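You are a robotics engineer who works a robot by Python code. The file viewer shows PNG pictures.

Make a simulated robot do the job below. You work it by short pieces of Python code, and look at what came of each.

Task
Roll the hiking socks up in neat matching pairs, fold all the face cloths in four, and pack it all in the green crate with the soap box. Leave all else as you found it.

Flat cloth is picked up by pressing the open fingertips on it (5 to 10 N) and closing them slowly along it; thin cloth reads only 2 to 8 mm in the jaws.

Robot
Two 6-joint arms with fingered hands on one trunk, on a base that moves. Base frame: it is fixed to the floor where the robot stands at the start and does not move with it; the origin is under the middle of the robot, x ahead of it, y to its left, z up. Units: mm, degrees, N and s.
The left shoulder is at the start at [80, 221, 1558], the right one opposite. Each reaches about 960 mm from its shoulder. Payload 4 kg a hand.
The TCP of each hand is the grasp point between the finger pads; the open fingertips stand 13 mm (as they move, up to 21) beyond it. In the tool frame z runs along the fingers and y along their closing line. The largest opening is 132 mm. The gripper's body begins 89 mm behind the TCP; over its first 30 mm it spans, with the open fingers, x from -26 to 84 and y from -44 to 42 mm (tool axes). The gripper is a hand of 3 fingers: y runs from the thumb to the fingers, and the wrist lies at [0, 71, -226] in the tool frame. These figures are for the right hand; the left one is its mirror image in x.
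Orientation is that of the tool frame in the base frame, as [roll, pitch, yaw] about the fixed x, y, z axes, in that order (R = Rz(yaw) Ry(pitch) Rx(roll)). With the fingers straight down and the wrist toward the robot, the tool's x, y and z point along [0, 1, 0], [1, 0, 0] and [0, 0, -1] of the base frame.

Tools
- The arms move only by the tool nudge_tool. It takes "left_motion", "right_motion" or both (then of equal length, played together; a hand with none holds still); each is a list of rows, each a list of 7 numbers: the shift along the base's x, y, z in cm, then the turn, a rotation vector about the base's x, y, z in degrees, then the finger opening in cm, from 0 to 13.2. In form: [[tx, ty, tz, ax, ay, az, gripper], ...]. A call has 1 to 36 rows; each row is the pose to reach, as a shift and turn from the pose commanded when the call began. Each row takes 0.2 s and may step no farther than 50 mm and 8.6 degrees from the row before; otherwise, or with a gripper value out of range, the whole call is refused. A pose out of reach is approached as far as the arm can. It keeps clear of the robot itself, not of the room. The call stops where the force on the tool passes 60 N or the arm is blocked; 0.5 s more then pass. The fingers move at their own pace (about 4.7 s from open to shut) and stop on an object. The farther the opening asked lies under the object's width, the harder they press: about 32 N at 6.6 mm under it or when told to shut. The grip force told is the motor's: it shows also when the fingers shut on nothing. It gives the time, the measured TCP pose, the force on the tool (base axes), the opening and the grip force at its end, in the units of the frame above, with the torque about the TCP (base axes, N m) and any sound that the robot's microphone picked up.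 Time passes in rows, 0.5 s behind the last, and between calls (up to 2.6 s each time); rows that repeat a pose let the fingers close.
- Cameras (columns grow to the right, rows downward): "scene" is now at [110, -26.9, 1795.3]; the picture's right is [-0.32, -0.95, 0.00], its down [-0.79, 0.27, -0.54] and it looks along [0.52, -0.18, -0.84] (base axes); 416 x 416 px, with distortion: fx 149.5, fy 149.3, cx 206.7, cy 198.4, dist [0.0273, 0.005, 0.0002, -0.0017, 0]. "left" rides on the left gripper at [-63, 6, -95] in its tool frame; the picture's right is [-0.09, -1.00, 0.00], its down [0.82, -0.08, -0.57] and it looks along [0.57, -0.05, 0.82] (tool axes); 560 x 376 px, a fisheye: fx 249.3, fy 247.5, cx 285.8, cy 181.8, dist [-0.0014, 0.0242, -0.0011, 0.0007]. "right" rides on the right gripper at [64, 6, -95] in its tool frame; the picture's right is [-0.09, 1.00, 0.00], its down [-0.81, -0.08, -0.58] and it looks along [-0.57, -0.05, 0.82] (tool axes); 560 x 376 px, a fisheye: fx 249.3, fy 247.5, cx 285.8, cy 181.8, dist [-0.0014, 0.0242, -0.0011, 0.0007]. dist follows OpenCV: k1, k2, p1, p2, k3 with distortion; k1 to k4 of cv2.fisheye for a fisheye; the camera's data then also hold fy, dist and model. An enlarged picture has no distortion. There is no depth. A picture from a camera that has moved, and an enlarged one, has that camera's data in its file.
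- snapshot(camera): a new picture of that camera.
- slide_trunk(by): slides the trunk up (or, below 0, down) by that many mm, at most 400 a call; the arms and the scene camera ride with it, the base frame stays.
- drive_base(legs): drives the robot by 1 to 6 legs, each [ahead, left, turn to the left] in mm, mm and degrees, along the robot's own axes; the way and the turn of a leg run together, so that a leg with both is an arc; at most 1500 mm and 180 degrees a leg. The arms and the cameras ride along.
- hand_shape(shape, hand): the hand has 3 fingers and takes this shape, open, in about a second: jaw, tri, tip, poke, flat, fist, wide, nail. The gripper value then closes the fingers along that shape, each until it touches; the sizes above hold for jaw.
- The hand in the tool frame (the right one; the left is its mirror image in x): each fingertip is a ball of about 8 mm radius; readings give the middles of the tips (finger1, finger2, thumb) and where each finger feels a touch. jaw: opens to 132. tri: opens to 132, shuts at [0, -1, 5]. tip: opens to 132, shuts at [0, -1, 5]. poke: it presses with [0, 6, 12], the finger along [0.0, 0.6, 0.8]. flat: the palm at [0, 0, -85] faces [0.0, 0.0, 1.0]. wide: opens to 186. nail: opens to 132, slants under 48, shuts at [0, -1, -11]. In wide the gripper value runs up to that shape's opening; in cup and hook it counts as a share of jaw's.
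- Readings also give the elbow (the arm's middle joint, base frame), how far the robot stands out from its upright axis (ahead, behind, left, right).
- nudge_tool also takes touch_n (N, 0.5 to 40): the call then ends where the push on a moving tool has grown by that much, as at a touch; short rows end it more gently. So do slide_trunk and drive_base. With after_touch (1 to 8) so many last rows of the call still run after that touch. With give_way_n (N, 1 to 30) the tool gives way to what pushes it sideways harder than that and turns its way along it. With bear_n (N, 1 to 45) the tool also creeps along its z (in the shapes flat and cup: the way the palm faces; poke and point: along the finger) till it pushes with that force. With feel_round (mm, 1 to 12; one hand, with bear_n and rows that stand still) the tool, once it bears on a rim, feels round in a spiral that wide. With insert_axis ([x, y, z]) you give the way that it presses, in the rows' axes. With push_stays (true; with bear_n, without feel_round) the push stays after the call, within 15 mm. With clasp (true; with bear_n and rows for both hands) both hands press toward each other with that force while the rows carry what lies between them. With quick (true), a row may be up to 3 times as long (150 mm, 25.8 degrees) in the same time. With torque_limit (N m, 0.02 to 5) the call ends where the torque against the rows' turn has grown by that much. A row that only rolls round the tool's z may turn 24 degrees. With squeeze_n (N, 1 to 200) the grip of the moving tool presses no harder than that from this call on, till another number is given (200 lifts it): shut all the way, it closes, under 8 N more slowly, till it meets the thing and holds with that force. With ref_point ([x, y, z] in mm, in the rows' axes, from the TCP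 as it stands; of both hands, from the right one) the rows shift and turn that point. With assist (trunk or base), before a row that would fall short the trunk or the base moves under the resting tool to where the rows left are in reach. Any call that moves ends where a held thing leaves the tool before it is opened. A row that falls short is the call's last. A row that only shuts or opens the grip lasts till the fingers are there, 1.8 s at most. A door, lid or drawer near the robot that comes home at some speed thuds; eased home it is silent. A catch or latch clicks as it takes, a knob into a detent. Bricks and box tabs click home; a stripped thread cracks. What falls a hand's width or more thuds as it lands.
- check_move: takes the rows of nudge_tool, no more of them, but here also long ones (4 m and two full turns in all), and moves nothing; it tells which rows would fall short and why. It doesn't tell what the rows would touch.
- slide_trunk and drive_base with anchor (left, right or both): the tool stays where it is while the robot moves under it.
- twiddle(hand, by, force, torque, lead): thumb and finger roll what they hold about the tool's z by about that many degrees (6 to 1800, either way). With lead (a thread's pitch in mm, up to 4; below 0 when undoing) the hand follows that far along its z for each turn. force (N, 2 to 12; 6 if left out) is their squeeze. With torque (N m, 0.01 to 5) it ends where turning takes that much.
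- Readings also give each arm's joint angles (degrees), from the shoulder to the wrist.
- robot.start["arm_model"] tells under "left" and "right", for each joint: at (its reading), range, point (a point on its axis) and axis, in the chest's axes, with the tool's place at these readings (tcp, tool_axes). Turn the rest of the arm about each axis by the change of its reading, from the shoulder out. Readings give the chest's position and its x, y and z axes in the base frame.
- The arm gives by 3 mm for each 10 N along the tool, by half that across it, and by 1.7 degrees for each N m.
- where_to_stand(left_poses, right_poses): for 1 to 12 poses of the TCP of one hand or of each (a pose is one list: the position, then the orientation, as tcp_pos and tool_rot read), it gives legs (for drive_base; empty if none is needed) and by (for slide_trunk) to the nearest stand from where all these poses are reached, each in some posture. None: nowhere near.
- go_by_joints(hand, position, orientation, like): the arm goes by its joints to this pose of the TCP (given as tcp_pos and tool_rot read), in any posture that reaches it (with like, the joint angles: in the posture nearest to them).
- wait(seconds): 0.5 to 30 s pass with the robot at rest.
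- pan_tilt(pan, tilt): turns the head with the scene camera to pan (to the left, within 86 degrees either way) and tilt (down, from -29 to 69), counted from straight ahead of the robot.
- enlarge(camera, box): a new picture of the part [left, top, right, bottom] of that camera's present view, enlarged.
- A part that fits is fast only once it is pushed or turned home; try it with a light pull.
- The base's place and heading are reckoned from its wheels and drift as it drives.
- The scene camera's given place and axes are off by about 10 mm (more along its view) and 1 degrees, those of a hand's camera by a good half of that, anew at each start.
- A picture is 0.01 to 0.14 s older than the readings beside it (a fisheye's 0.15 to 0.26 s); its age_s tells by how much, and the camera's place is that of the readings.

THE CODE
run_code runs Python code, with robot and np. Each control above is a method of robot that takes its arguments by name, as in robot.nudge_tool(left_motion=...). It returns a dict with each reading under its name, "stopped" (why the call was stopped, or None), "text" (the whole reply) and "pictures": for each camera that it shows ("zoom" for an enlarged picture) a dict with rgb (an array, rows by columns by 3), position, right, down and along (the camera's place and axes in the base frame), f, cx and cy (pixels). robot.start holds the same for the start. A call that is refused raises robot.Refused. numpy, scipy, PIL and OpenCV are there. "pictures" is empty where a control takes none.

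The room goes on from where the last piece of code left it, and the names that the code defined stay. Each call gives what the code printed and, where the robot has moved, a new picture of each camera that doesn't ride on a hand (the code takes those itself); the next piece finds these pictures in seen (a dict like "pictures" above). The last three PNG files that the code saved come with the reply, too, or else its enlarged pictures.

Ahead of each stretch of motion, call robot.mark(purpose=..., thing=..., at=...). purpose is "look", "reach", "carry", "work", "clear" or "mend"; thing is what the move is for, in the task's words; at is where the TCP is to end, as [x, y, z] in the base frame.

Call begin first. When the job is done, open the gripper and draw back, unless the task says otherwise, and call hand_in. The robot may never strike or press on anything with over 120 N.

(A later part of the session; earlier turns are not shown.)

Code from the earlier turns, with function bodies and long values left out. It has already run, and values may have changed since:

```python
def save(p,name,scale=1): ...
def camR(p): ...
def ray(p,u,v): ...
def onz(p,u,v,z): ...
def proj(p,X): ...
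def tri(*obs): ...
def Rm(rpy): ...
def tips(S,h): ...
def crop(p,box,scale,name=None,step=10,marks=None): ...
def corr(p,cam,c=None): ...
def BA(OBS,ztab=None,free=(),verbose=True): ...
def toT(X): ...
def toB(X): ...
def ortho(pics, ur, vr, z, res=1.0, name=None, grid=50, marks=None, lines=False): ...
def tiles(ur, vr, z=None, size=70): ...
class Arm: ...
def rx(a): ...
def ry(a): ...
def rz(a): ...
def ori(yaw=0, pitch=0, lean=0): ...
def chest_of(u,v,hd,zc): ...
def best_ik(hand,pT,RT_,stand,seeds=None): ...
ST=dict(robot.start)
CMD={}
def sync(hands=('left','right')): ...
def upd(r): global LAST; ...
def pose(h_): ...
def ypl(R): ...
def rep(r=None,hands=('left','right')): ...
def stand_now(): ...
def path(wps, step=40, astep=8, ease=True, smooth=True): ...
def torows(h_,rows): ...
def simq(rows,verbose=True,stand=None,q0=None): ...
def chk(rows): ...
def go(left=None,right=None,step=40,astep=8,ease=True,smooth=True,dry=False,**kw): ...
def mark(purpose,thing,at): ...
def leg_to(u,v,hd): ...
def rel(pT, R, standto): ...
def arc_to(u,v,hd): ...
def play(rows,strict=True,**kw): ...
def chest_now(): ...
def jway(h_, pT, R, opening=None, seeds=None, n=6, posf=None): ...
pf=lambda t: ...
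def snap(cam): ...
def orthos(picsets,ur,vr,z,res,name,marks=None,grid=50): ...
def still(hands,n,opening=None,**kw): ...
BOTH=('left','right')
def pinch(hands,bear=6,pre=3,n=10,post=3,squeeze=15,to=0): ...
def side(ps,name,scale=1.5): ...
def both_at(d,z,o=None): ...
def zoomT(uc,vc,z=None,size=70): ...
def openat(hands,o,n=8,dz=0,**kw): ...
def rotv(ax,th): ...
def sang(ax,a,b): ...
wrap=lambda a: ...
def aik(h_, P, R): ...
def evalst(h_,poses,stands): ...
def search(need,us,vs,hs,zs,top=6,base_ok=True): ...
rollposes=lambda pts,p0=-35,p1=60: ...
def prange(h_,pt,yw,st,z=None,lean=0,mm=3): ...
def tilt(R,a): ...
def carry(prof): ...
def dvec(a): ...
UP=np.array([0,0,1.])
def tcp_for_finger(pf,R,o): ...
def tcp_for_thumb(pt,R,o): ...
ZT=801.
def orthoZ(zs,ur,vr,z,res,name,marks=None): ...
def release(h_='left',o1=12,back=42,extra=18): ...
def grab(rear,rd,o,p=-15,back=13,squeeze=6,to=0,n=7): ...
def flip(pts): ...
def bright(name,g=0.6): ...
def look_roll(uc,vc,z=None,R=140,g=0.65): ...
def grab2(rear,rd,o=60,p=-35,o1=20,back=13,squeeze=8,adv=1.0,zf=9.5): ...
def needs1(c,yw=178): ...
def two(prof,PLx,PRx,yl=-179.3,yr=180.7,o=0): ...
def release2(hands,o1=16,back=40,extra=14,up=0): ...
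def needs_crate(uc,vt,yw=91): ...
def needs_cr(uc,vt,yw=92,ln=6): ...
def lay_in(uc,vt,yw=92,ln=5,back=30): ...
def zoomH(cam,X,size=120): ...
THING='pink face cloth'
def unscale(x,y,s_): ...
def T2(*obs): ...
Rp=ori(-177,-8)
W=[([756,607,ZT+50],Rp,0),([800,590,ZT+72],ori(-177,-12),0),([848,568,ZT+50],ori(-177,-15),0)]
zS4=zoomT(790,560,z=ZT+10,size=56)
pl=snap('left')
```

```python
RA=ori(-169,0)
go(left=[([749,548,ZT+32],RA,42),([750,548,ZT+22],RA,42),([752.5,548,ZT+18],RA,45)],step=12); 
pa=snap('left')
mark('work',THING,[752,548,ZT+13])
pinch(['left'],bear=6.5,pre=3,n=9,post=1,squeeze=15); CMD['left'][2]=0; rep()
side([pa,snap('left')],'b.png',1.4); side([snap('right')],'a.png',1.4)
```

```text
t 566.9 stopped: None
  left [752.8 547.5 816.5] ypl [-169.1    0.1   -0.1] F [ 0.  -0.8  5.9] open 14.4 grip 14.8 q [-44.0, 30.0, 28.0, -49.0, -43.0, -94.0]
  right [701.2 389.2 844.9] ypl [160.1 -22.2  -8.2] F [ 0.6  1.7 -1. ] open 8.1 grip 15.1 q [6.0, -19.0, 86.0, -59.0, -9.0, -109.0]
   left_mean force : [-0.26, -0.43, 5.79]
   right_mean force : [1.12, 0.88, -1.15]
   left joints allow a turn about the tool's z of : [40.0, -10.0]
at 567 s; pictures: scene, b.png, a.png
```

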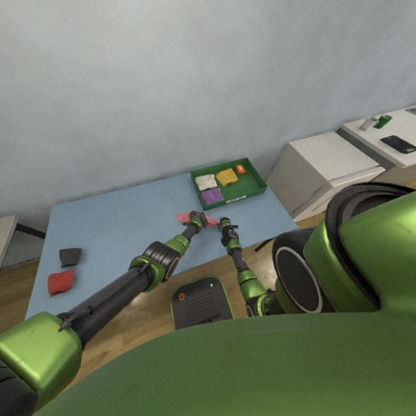

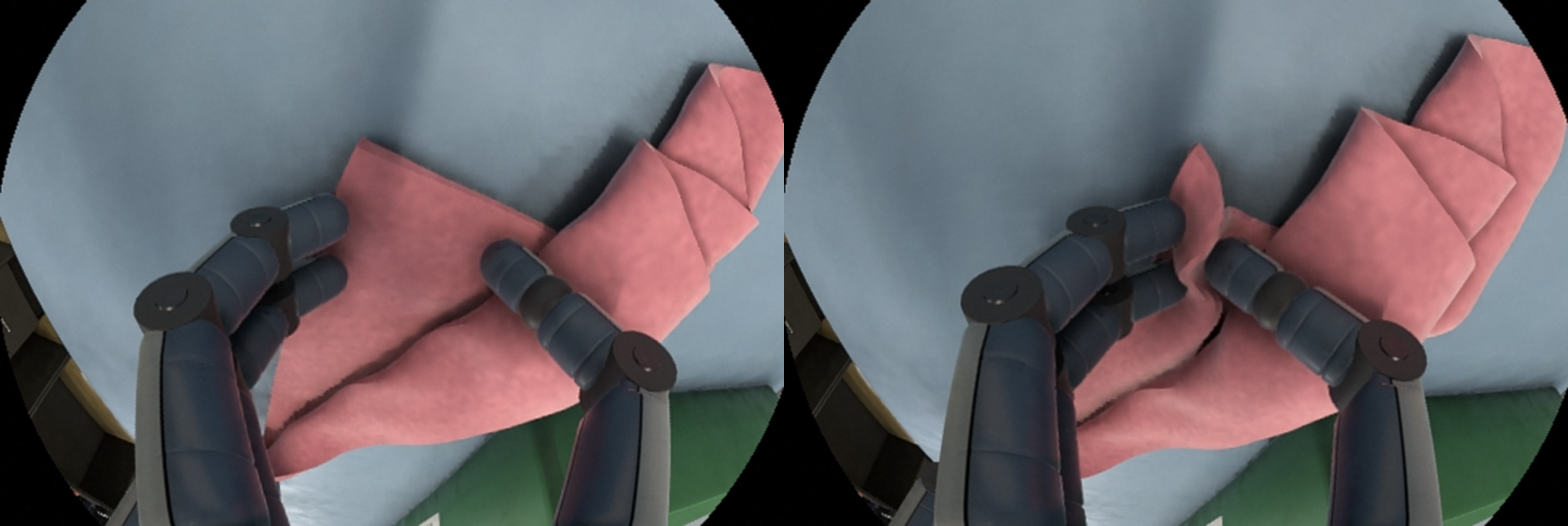

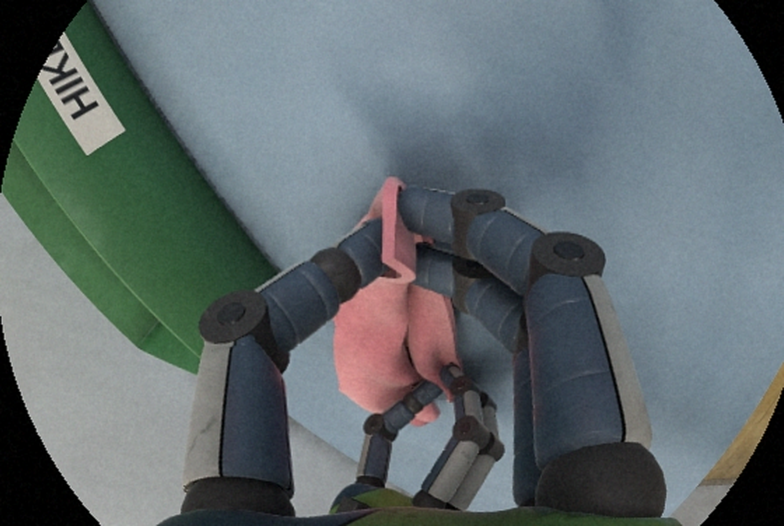

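```python
HR=np.array([880.,560.,ZT+305]); HL=np.array([890.,772.,ZT+305])
WR=jway('right',HR,ori(92,38,-18),0,n=6)
ts=np.linspace(0,1,7)[1:]
L0=CMD['left'][0].copy(); R0=CMD['right'][0].copy()
def prof(t): return np.array([t**1.8,t**1.2,t**.85])
WR=[(R0+(HR-R0)*prof(t),w[1],0) for t,w in zip(ts,WR)]
WL=[(L0+(HL-L0)*np.array([t**2.4,t**1.1,t**.8]),ori(-169-9*t,-35*t),0) for t in ts]
print([np.round(ypl(w[1])) for w in WR])
rows=go(left=WL,right=WR,step=32,dry=True)
print([round(np.linalg.norm(a[0]-b[0])) for a,b in zip(rows['left'],rows['right'])])
print([round(np.linalg.norm(a[0]+a[1]@[0,71,-226]-b[0]-b[1]@[0,71,-226])) for a,b in zip(rows['left'],rows['right'])])
print([np.round(b[0]-[0,0,ZT]) for b in rows['right'][::2]])
```

```text
[array([142., -18., -17.]), array([126., -10., -24.]), array([115.,   2., -29.]), array([106.,  14., -29.]), array([ 99.,  27., -26.]), array([ 92.,  38., -18.])]
left 15 margins [35, 50, 61, 58, 55, 52, 49, 46, 42, 39, 35, 31, 27, 23, 20] end q [ -16.    3.  103.  -29.  -36. -152.] max dq 15
right 15 margins [47, 46, 46, 46, 43, 41, 39, 38, 37, 34, 29, 24, 20, 16, 15] end q [  -5.   19.   94.   -4. -100.  -75.] max dq 9
every row is in reach
left fingertips at the last pose, as now bent (base frame): [[1070.0, 496.0, 1093.0], [1065.0, 472.0, 1095.0], [1083.0, 480.0, 1109.0]]
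right fingertips at the last pose, as now bent (base frame): [[996.0, 291.0, 1105.0], [1017.0, 281.0, 1111.0], [1003.0, 273.0, 1100.0]]
[168, 171, 174, 177, 180, 184, 187, 190, 194, 198, 201, 205, 208, 211, 212]
[176, 167, 158, 150, 145, 146, 152, 165, 183, 205, 229, 253, 277, 301, 313]
[array([702., 395.,  55.]), array([709., 411., 100.]), array([723., 433., 139.]), array([745., 457., 178.]), array([775., 485., 216.]), array([811., 513., 251.]), array([850., 540., 283.]), array([880., 560., 305.])]
at 567 s; pictures: scene
```

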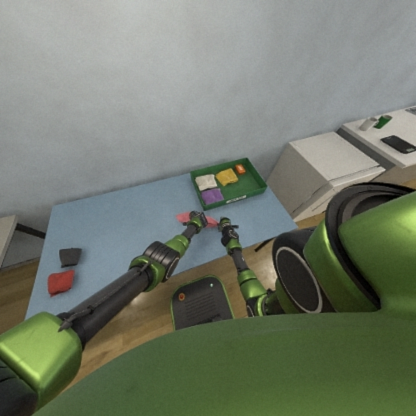

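```python
rep()
HR=np.array([880.,563.,ZT+305]); HL=np.array([890.,770.,ZT+305])
Os=[(143,-12,-20),(127,1,-27),(115,14,-29),(105,24,-27),(98,32,-23),(92,38,-18)]
WR=[(R0+(HR-R0)*prof(t),ori(*o_),0) for t,o_ in zip(ts,Os)]
WL=[(L0+(HL-L0)*np.array([t**2.4,t**1.1,t**.8]),ori(-169-9*t,-35*t),0) for t in ts]
rows=go(left=WL,right=WR,step=32,dry=True)
print([round(np.linalg.norm(a[0]-b[0])) for a,b in zip(rows['left'],rows['right'])])
print([round(np.linalg.norm(a[0]+a[1]@[0,71,-226]-b[0]-b[1]@[0,71,-226])) for a,b in zip(rows['left'],rows['right'])])
```

```text
t 566.9 stopped: None
  left [752.8 547.5 816.5] ypl [-169.1    0.1   -0.1] F [ 0.  -0.8  5.9] open 14.4 grip 14.8 q [-44.0, 30.0, 28.0, -49.0, -43.0, -94.0]
  right [701.2 389.2 844.9] ypl [160.1 -22.2  -8.2] F [ 0.6  1.7 -1. ] open 8.1 grip 15.1 q [6.0, -19.0, 86.0, -59.0, -9.0, -109.0]
   left_mean force : [-0.26, -0.43, 5.79]
   right_mean force : [1.12, 0.88, -1.15]
   left joints allow a turn about the tool's z of : [40.0, -10.0]
left 15 margins [36, 51, 61, 59, 56, 53, 50, 47, 44, 40, 36, 32, 28, 23, 21] end q [ -17.    3.  103.  -29.  -36. -151.] max dq 15
right 15 margins [47, 47, 47, 45, 43, 41, 39, 38, 38, 33, 27, 23, 19, 16, 15] end q [  -5.   19.   94.   -5. -100.  -75.] max dq 12
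every row is in reach
left fingertips at the last pose, as now bent (base frame): [[1069.0, 494.0, 1093.0], [1064.0, 470.0, 1095.0], [1083.0, 478.0, 1109.0]]
right fingertips at the last pose, as now bent (base frame): [[997.0, 294.0, 1105.0], [1018.0, 284.0, 1111.0], [1004.0, 276.0, 1100.0]]
[168, 170, 173, 176, 178, 181, 184, 187, 190, 194, 197, 200, 203, 206, 207]
[177, 172, 171, 169, 171, 176, 185, 198, 213, 229, 248, 266, 284, 300, 308]
at 567 s; pictures: scene
```

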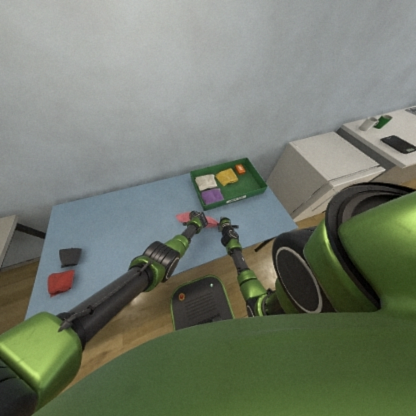

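```python
mark('work',THING,HL)
go(left=WL,right=WR,step=32); rep()
z=zoomT(885,665,z=ZT+180,size=90); save(z,'a.png',1.6)
side([snap('left'),snap('right')],'b.png',1.4)
```

```text
t 570.6 stopped: None
  left [ 888.4  771.2 1105.3] ypl [-178.   -35.     0.2] F [ 0.1 -5.4 -1. ] open 11.4 grip 15.4 q [-17.0, 2.0, 105.0, -29.0, -36.0, -152.0]
  right [ 879.2  563.3 1107.3] ypl [ 91.7  38.1 -17.9] F [ 0.6  4.7 -1.5] open 6.0 grip 15.1 q [-5.0, 18.0, 96.0, -5.0, -101.0, -75.0]
   left joints allow a turn about the tool's z of : [10.0, -130.0]
   right joints allow a turn about the tool's z of : [30.0, -90.0]
at 573 s; pictures: scene, a.png, b.png
```

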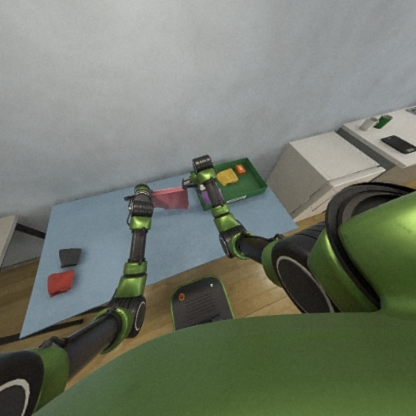

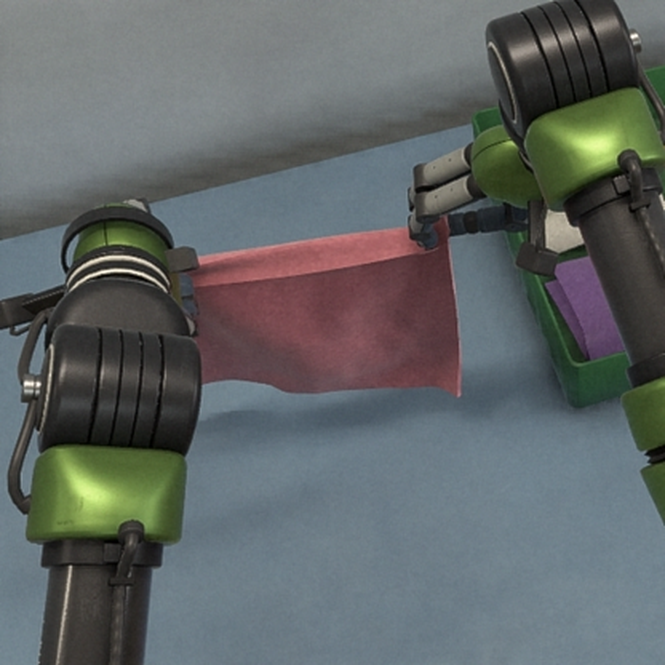

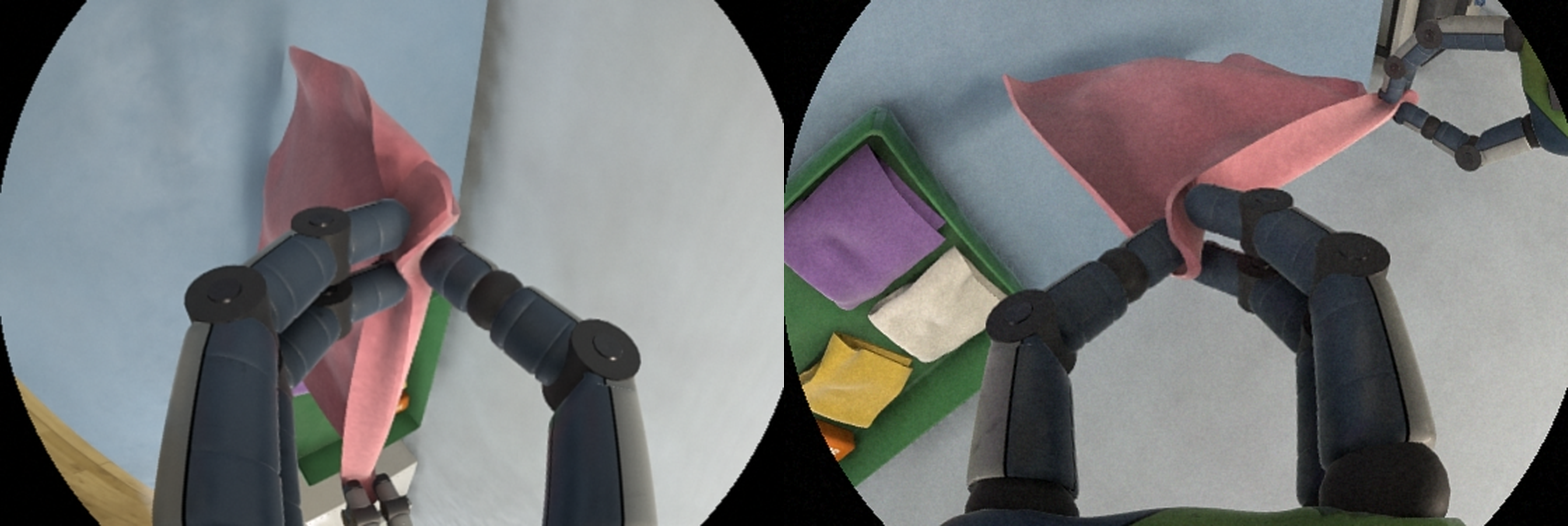

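```python
PL=np.array([888.,768.]); PR=np.array([882.,566.])
pf=[(-45,258,-36),(-130,175,-38),(-225,95,-32),(-292,54,-16),(-308,37,-5),(-307,23,0)]
Wd=dict(left=[(np.r_[PL+[du,0],ZT+z_],ori(-178,pp),0) for du,z_,pp in pf],
        right=[(np.r_[PR+[du,0],ZT+z_+(4 if z_<30 else 0)],ori(92,38,ln),0) for (du,z_,pp),ln in zip(pf,(-19,-20,-18,-14,-11,-10))])
rows=go(**Wd,step=30,dry=True)
```

```text
left 16 margins [23, 29, 36, 44, 45, 47, 48, 47, 46, 44, 43, 41, 40, 41, 43, 41] end q [ -30.  -20.   91.  -31.  -39. -131.] max dq 15
right 16 margins [16, 19, 21, 24, 27, 30, 34, 37, 40, 43, 45, 47, 45, 44, 44, 46] end q [-14. -20.  91.  -5. -64. -69.] max dq 4
every row is in reach
left fingertips at the last pose, as now bent (base frame): [[770.0, 582.0, 818.0], [765.0, 559.0, 819.0], [788.0, 565.0, 820.0]]
right fingertips at the last pose, as now bent (base frame): [[706.0, 387.0, 828.0], [728.0, 377.0, 831.0], [713.0, 369.0, 823.0]]
at 575 s; pictures: scene
```

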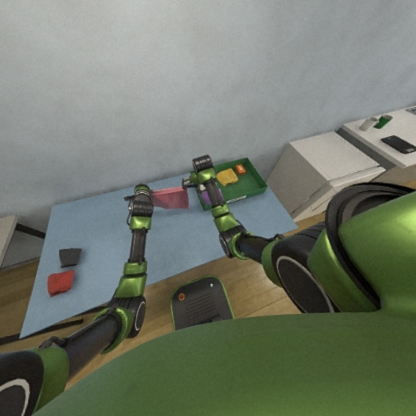

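```python
mark('work',THING,[581,768,ZT+23])
go(**Wd,step=30); rep()
T=tiles((480,900),(450,880),size=75)
ortho(T,(480,900),(450,880),ZT+2,res=.6,name='a.png',grid=50)
side([snap('left'),snap('right')],'b.png',1.4)
```

```text
t 578.4 stopped: None
  left [579.7 769.2 822.9] ypl [-177.9   -0.     0. ] F [ 0.4 -2.3  0.8] open 10.8 grip 15.1 q [-30.0, -21.0, 92.0, -31.0, -39.0, -131.0]
  right [574.  564.3 828.1] ypl [ 91.8  38.  -10.2] F [ 0.7  2.4 -0.4] open 6.0 grip 14.8 q [-14.0, -21.0, 92.0, -5.0, -64.0, -68.0]
   left joints allow a turn about the tool's z of : [20.0, -330.0]
   right joints allow a turn about the tool's z of : [270.0, -60.0]
at 578 s; pictures: scene, a.png, b.png
```

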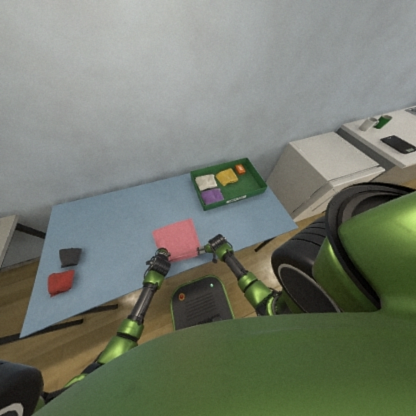

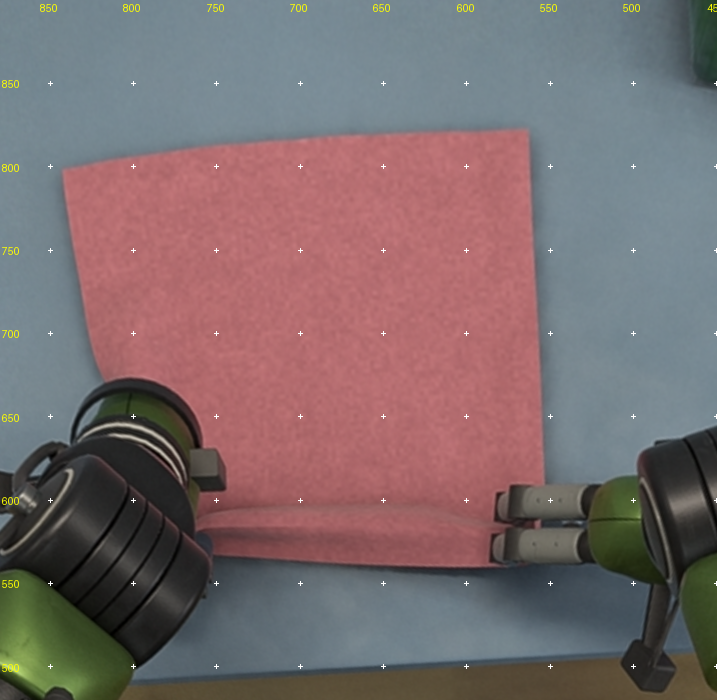

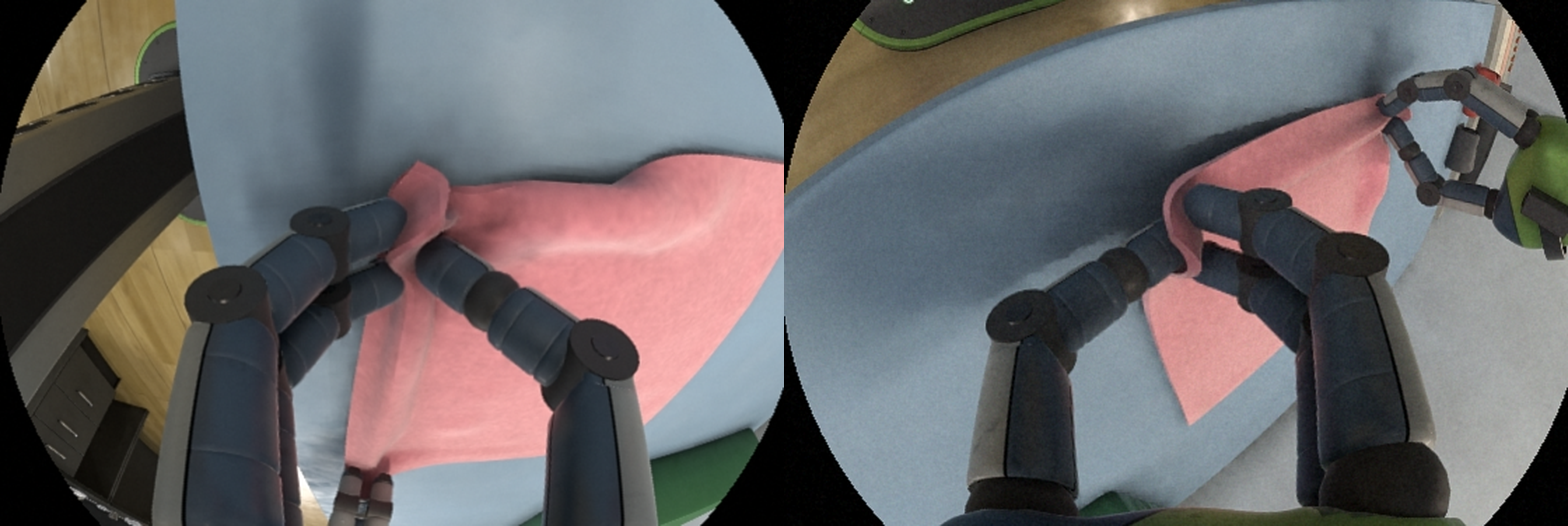

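```python
def rel_rows(h_,o1=16,back=40,extra=14,up=0):
    R1=CMD[h_][1]; pB=CMD[h_][0].copy(); yv=R1[:,1]; zv=R1[:,2]; o0=ST[h_+'_opening']
    sh=yv*np.sign(yv[2])*o1/2*abs(yv[2])
    hz=-zv.copy(); hz[2]=0; hz/=max(np.linalg.norm(hz),1e-6)
    return [(pB+sh*.5,R1,o0+o1*.6),(pB+sh,R1,o0+o1),(pB+sh+hz*back*.15+UP,R1,o0+o1+3),(pB+sh+hz*back*.45+UP*5,R1,o0+o1+extra*.5),(pB+sh+hz*back*.8+UP*(14+up*.4),R1,o0+o1+extra*.8),(pB+sh+hz*back+UP*(28+up),R1,o0+o1+extra)]
mark('clear',THING,[650,790,ZT+88])
pl0,Rl0,_=CMD['left']
rl=[(pl0+UP*dz_,Rl0,o_) for dz_,o_ in ((0,20),(0,30),(0,40),(2,48),(10,50),(26,50))]
play({'left':rl,'right':rel_rows('right',o1=16,back=40,up=4)})
WR=jway('right',[660,592,ZT+88],ori(181,0),50,n=5)
WR=[(w[0]+[0,0,14*np.sin(np.pi*(i+1)/len(WR))],w[1],w[2]) for i,w in enumerate(WR)]
L0=CMD['left'][0]; L1=np.array([652,792,ZT+88.])
WL=[(L0+(L1-L0)*np.array([t,t,t**.4]),ori(-177.5,0),50) for t in np.linspace(0,1,6)[1:]]
rows=go(left=WL,right=WR,step=30,dry=True)
print([round(np.linalg.norm(a[0]+a[1]@[0,71,-226]-b[0]-b[1]@[0,71,-226])) for a,b in zip(rows['left'],rows['right'])])
T=tiles((480,900),(450,880),size=75)
ortho(T,(480,900),(450,880),ZT+2,res=.6,name='a.png',grid=50)
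side([snap('left'),snap('right')],'b.png',1.4)
```

```text
left 14 margins [36, 34, 32, 31, 29, 28, 27, 25, 24, 23, 22, 20, 19, 19] end q [ -18.  -15.   99.  -17.  -47. -153.] max dq 2
right 14 margins [42, 43, 44, 45, 46, 46, 46, 46, 47, 48, 44, 40, 36, 33] end q [ -31.  -10.   95.  -25.  -52. -139.] max dq 5
every row is in reach
left fingertips at the last pose, as now bent (base frame): [[824.0, 590.0, 881.0], [818.0, 567.0, 882.0], [886.0, 562.0, 883.0]]
right fingertips at the last pose, as now bent (base frame): [[774.0, 369.0, 884.0], [781.0, 392.0, 884.0], [829.0, 366.0, 885.0]]
[314, 307, 300, 292, 283, 274, 264, 255, 244, 233, 223, 212, 203, 198]
at 581 s; pictures: scene, a.png, b.png
```

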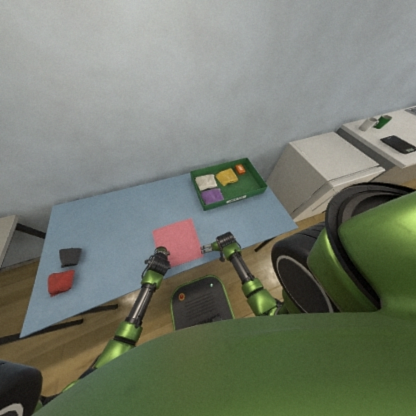

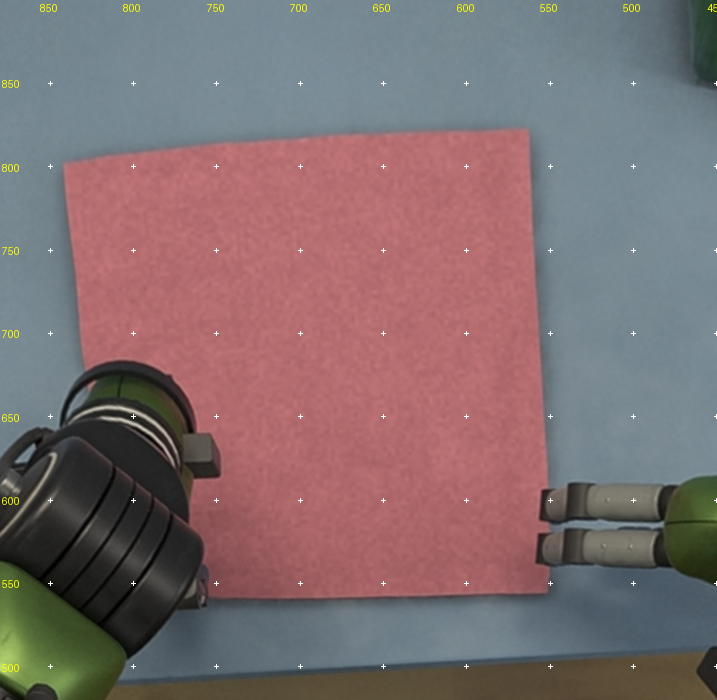

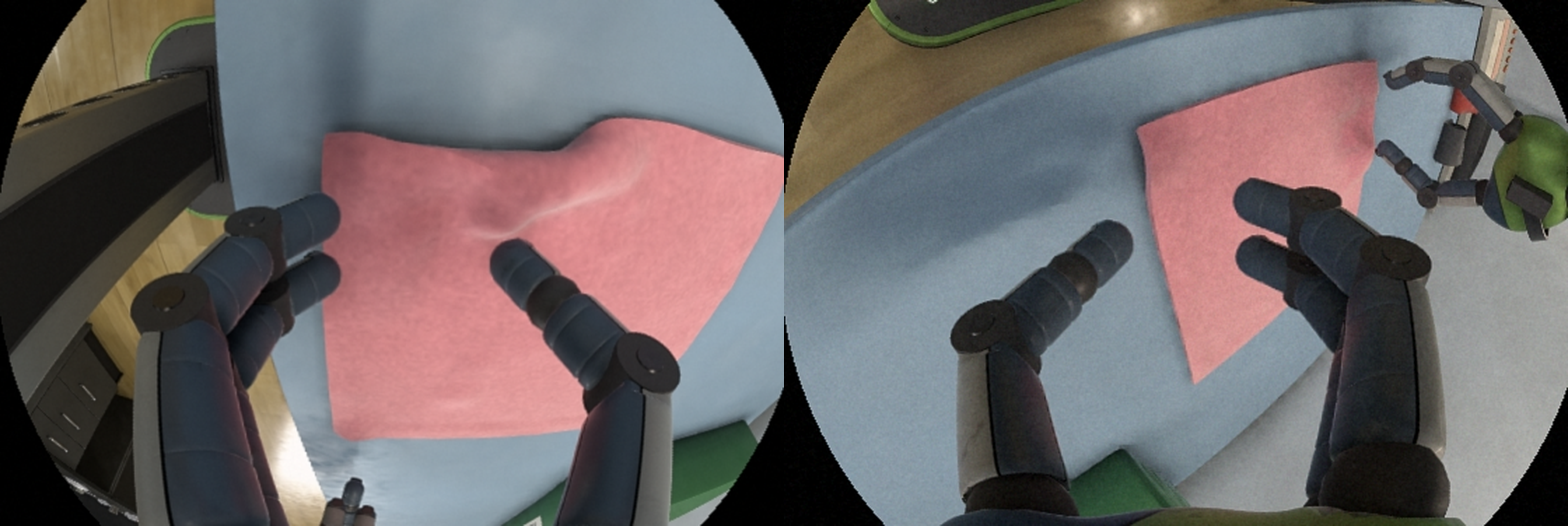

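```python
PL=np.array([670.,791.]); PR=np.array([683.,593.])
WR=jway('right',[*PR,ZT+60],ori(183,0),50,n=5)
WR=[(w[0]+[0,0,26*np.sin(np.pi*(i+1)/len(WR))],w[1],w[2]) for i,w in enumerate(WR)]
L0=CMD['left'][0]; L1=np.array([*PL,ZT+60.])
WL=[(L0+(L1-L0)*t+[0,0,20*np.sin(np.pi*t)],ori(-176.5,0),50) for t in np.linspace(0,1,6)[1:]]
mark('reach',THING,[*PL,ZT+17])
go(left=WL,right=WR,step=30); rep()
pl,pr=snap('left'),snap('right')
side([pl,pr],'b.png',1.4)
orthos([[corr(pl,'left')],[corr(pr,'right')]],(510,850),(520,870),ZT+4,.6,'c.png',marks=[PL,PR])
```

```text
t 584.3 stopped: None
  left [669.3 792.  858.9] ypl [-176.4    0.2    0. ] F [ 0.3 -0.5 -0.2] open 48.9 grip 0.1 q [-18.0, -12.0, 91.0, -19.0, -43.0, -151.0]
  right [683.3 591.7 860.4] ypl [-177.1    0.    -0.2] F [ 0.9 -0.2 -0.5] open 49.2 grip 0.0 q [-29.0, -7.0, 87.0, -24.0, -46.0, -141.0]
   left joints allow a turn about the tool's z of : [10.0, -140.0]
   right joints allow a turn about the tool's z of : [330.0, -10.0]
at 584 s; pictures: scene, b.png, c.png
```

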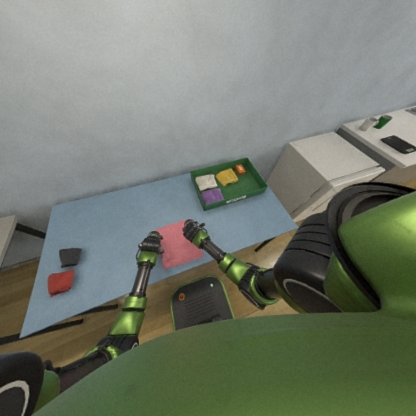

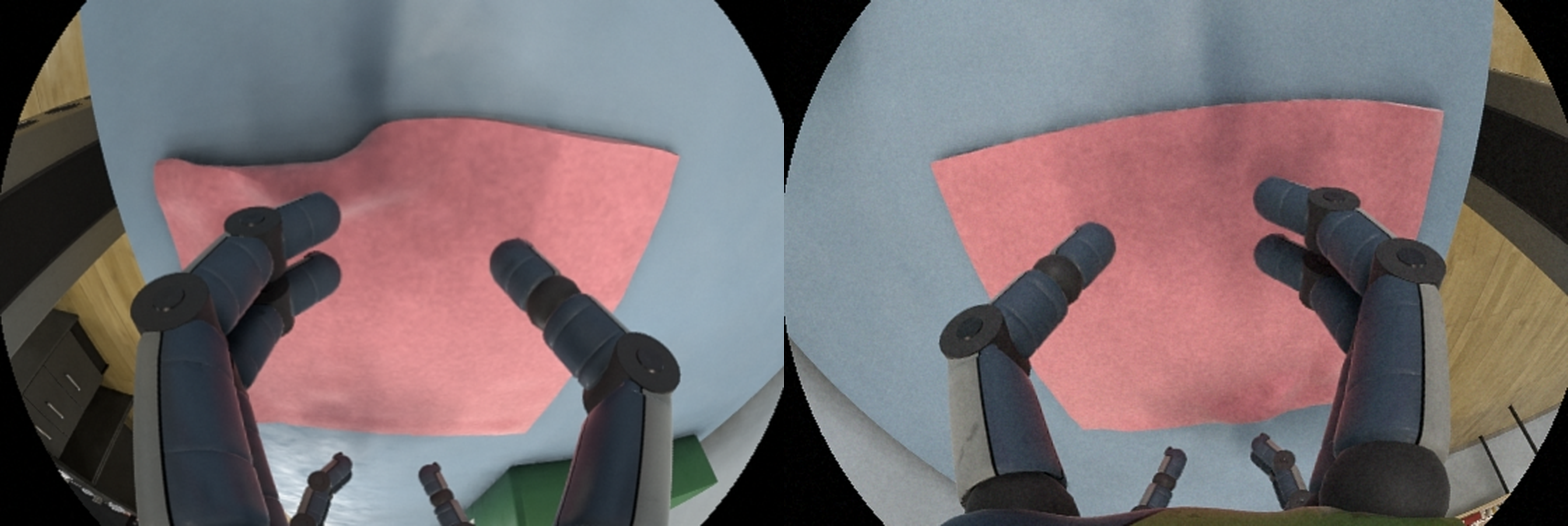

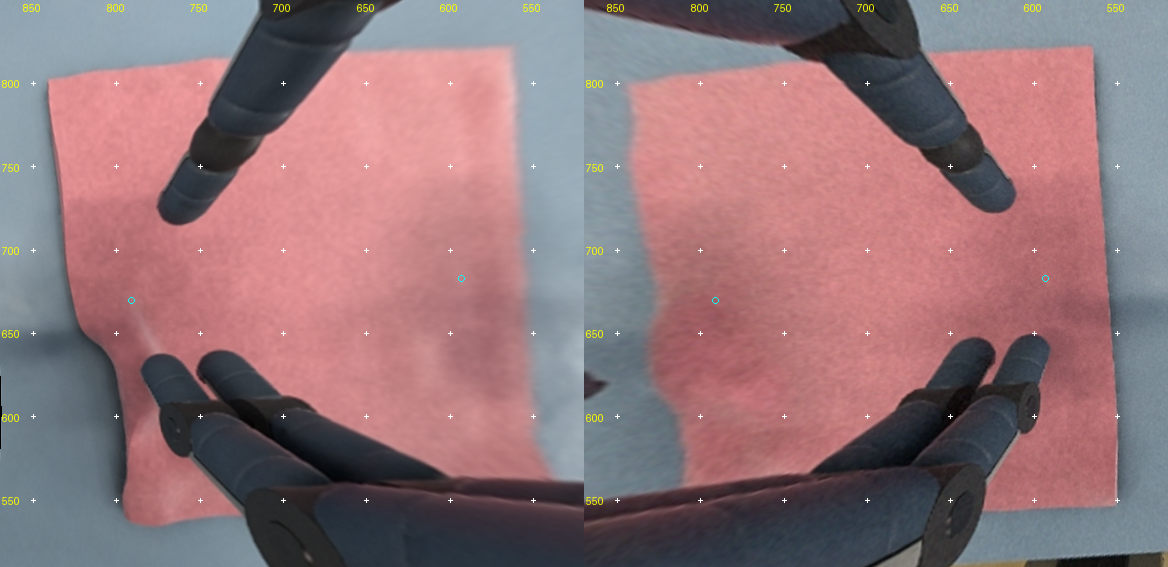

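```python
PL=np.array([672.,781.]); PR=np.array([683.5,593.])
go(left=[([*PL,ZT+38],ori(-176.5,0),50),([*PL,ZT+19],ori(-176.5,0),50)],right=[([*PR,ZT+38],ori(183,0),50),([*PR,ZT+18],ori(183,0),50)],step=20)
mark('work',THING,[*PL,ZT+13])
pinch(BOTH,bear=6.5,pre=3,n=9,post=1,squeeze=13)
for h_ in BOTH: CMD[h_][2]=0
rep()
side([snap('left'),snap('right')],'b.png',1.4)
```

```text
t 591.5 stopped: None
  left [670.9 781.7 814.7] ypl [-176.4    0.1    0. ] F [-0.3  0.   5.9] open 13.5 grip 13.1 q [-20.0, -9.0, 80.0, -24.0, -36.0, -144.0]
  right [683.3 591.8 813.7] ypl [-177.1   -0.1   -0.2] F [ 0.2 -1.1  7.4] open 15.3 grip 13.1 q [-28.0, -4.0, 76.0, -28.0, -38.0, -135.0]
   left_mean force : [-0.01, 0.02, 5.43]
   right_mean force : [0.21, -0.8, 5.48]
   left joints allow a turn about the tool's z of : [10.0, -340.0]
   right joints allow a turn about the tool's z of : [330.0, -10.0]
at 591 s; pictures: scene, b.png
```

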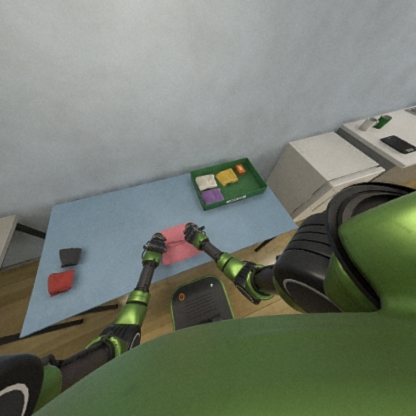

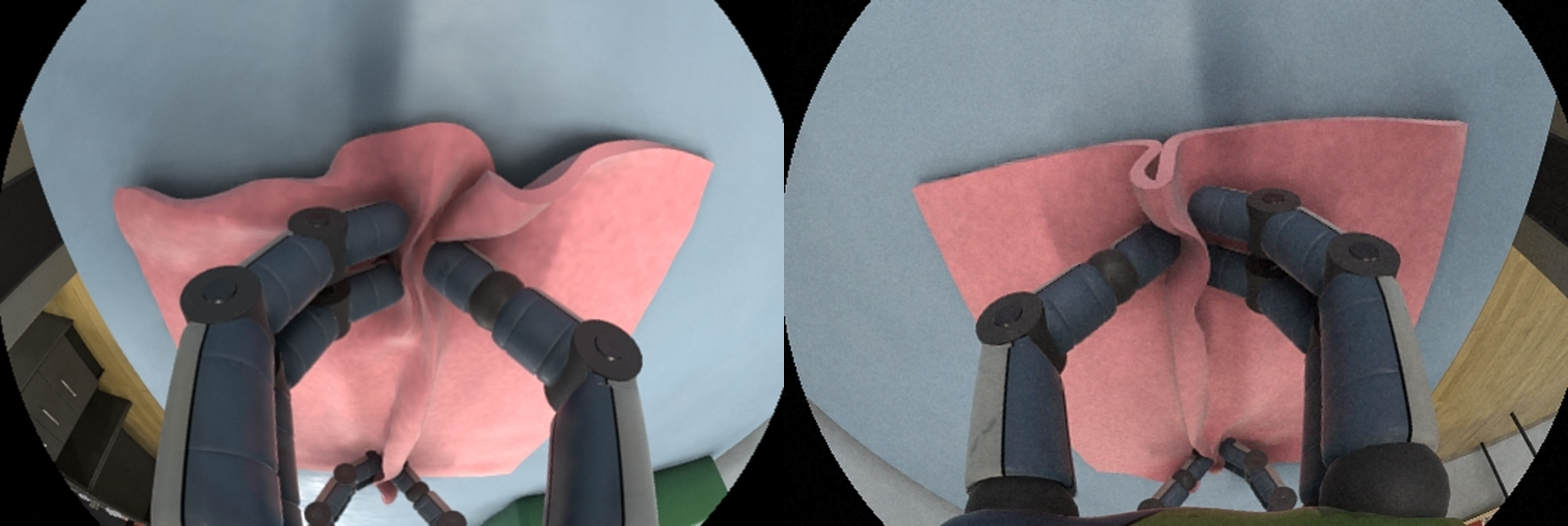

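```python
PL2=np.array([679.,779.5]); PR2=np.array([683.5,594.5])
mark('work',THING,[732,779,ZT+156])
up_=dict(left=[([677,780.5,ZT+45],ori(-177,0),0)]+two([(30,115,-3),(53,156,-6)],PL2,PR2,-178.5,181.3)['left'],right=[([687,593.5,ZT+45],ori(182.5,0),0)]+two([(30,115,-3),(53,156,-6)],PL2,PR2,-178.5,181.3)['right'])
go(**up_,step=24); rep()
z=zoomT(730,685,z=ZT+80,size=85); save(z,'a.png',1.4)
side([snap('left'),snap('right')],'b.png',1.4)
```

```text
t 593.6 stopped: None
  left [731.9 779.6 954. ] ypl [-178.5   -6.     0. ] F [-0.3 -1.5 -0.5] open 9.9 grip 13.2 q [-18.0, -8.0, 102.0, -16.0, -51.0, -157.0]
  right [736.5 594.3 953.9] ypl [-178.5   -5.6    0.3] F [ 0.4 -0.2 -0.7] open 15.0 grip 13.3 q [-27.0, -5.0, 99.0, -24.0, -54.0, -146.0]
   left joints allow a turn about the tool's z of : [10.0, -110.0]
   right joints allow a turn about the tool's z of : [100.0, -10.0]
at 596 s; pictures: scene, a.png, b.png
```

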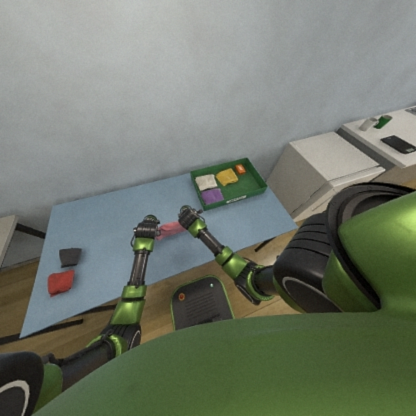

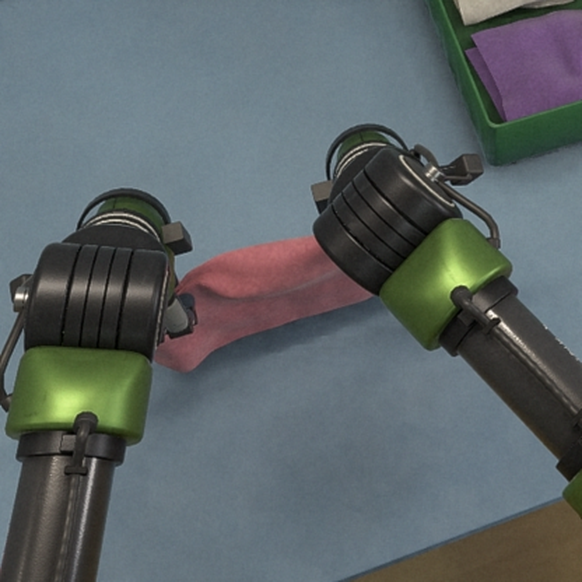

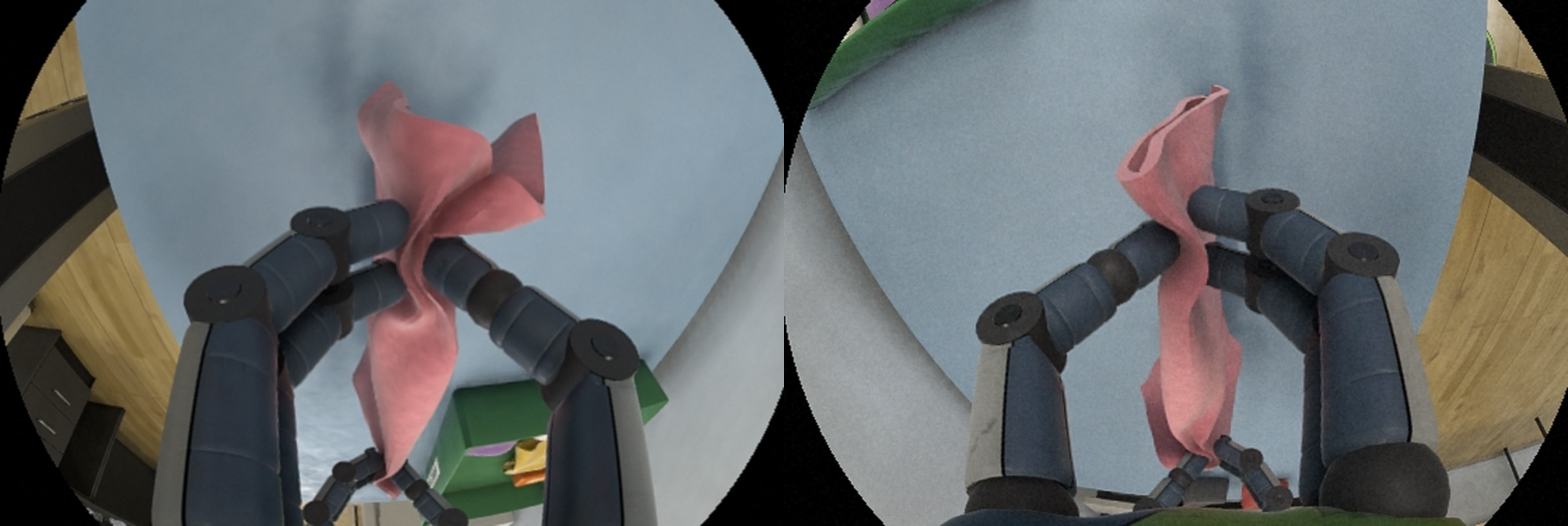

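```python
zl=robot.enlarge(camera='left',box=[235,30,415,210])['pictures']['zoom']; save(zl,'a.png',1.7)
zr=robot.enlarge(camera='right',box=[225,230,355,360])['pictures']['zoom']; save(zr,'b.png',1.4)
```

```text
at 597 s; pictures: a.png, b.png
```

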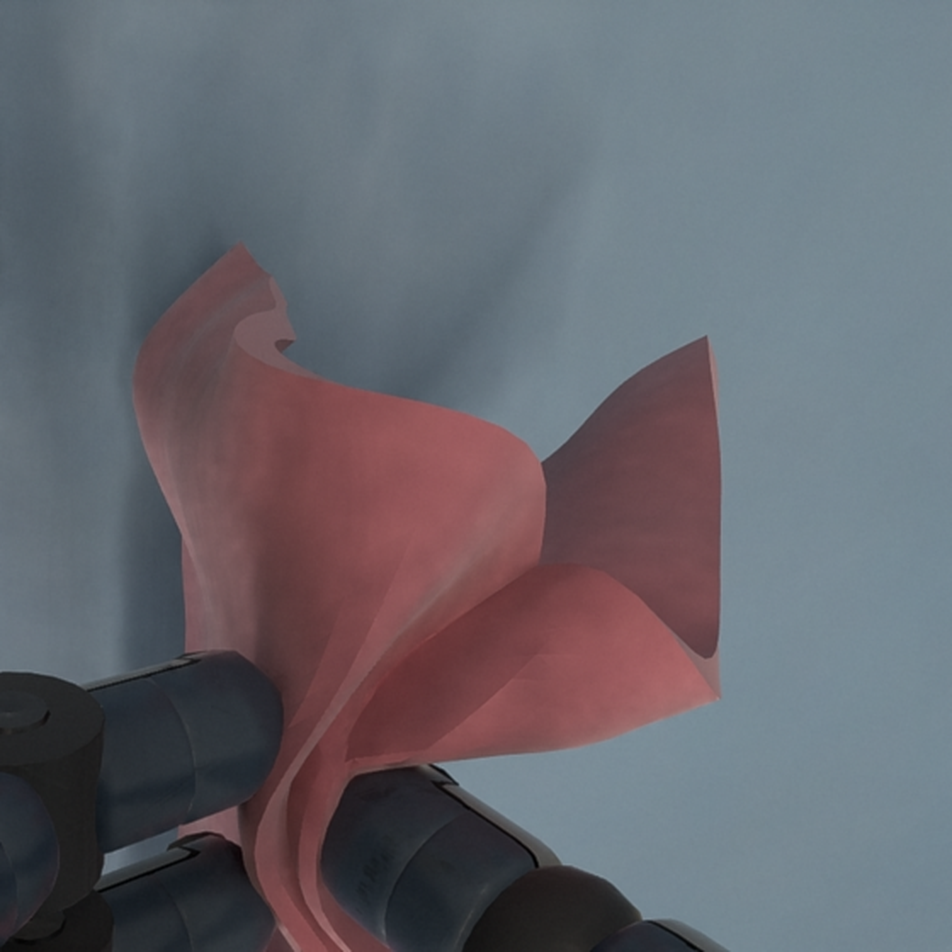

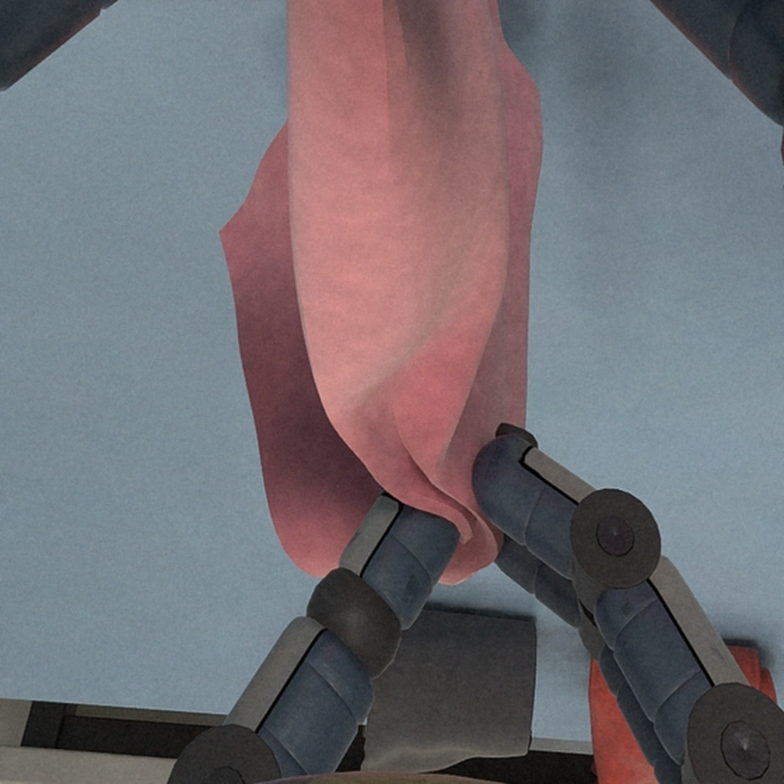

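```python
dn=two([(36,130,-10),(0,102,-18),(-45,68,-28),(-85,42,-36),(-112,26,-42)],PL2,PR2,-178.5,181.3)
mark('work',THING,[567,779,ZT+26])
go(**dn,step=22); rep()
side([snap('left'),snap('right')],'b.png',1.4)
T=tiles((480,800),(480,880),size=75)
ortho(T,(480,800),(480,880),ZT+6,res=.5,name='a.png',grid=50)
```

```text
t 600.3 stopped: None
  left [566.6 780.1 824.2] ypl [-178.5  -42.     0.1] F [ 1.2 -1.3 -0.3] open 9.3 grip 12.8 q [-67.0, -25.0, 72.0, -100.0, -68.0, -47.0]
  right [571.4 593.7 824.3] ypl [-178.6  -41.9    0.1] F [ 1.2  1.9 -1.4] open 12.6 grip 12.9 q [-77.0, -17.0, 68.0, -92.0, -75.0, -52.0]
   left joints allow a turn about the tool's z of : [40.0, -280.0]
   right joints allow a turn about the tool's z of : [270.0, -80.0]
at 600 s; pictures: scene, b.png, a.png
```

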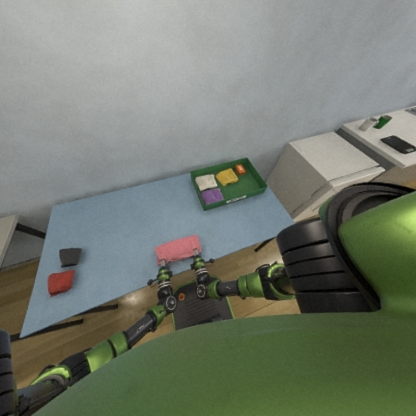

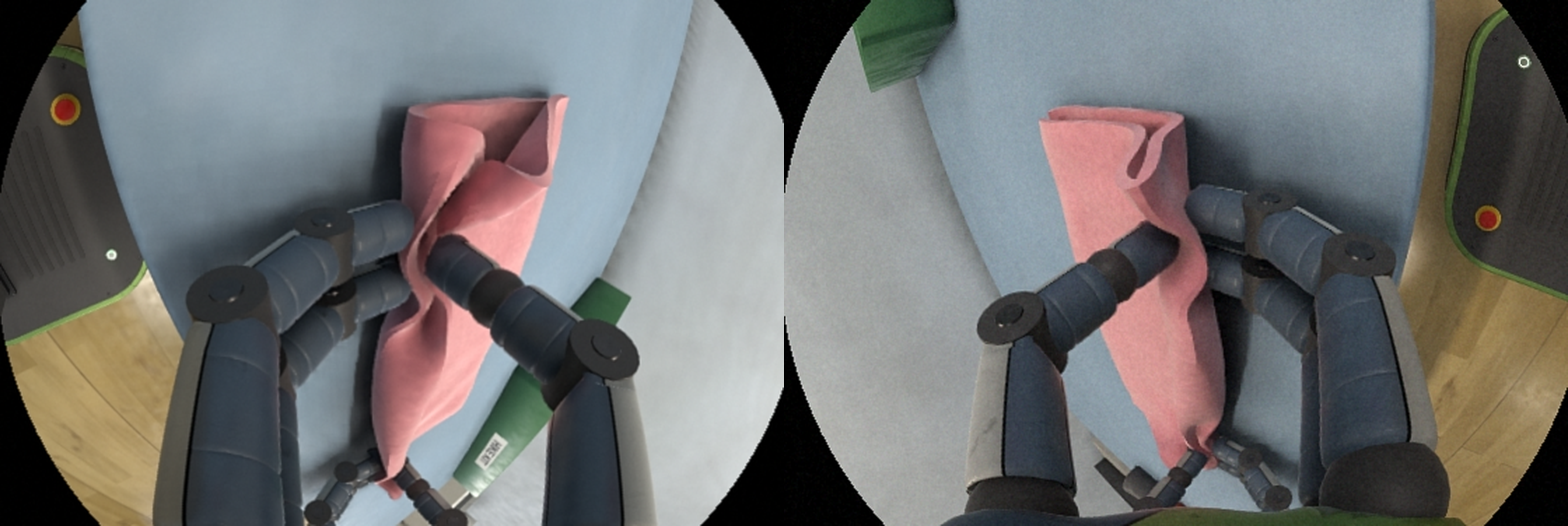

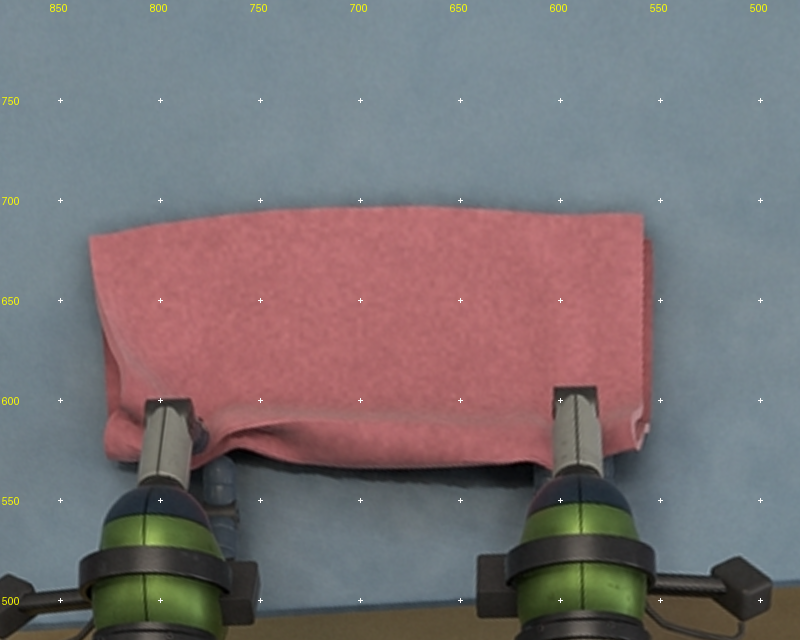

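```python
mark('clear',THING,[533,779,ZT+58])
release2(BOTH,back=36); rep()
T=tiles((480,800),(480,880),size=75)
ortho(T,(480,800),(480,880),ZT+6,res=.5,name='a.png',grid=50)
side([snap('left'),snap('right')],'b.png',1.4)
```

```text
t 602.3 stopped: None
  left [534.6 779.  855.9] ypl [-178.5  -41.9    0.1] F [ 0.2 -0.9 -1.1] open 38.7 grip 0.1 q [-86.0, -30.0, 82.0, -86.0, -82.0, -53.0]
  right [539.1 593.3 855.6] ypl [-178.6  -41.8    0.1] F [ 0.8  1.8 -1.9] open 42.6 grip 0.1 q [-88.0, -21.0, 78.0, -84.0, -84.0, -57.0]
   left joints allow a turn about the tool's z of : [50.0, -280.0]
   right joints allow a turn about the tool's z of : [260.0, -80.0]
at 602 s; pictures: scene, a.png, b.png
```

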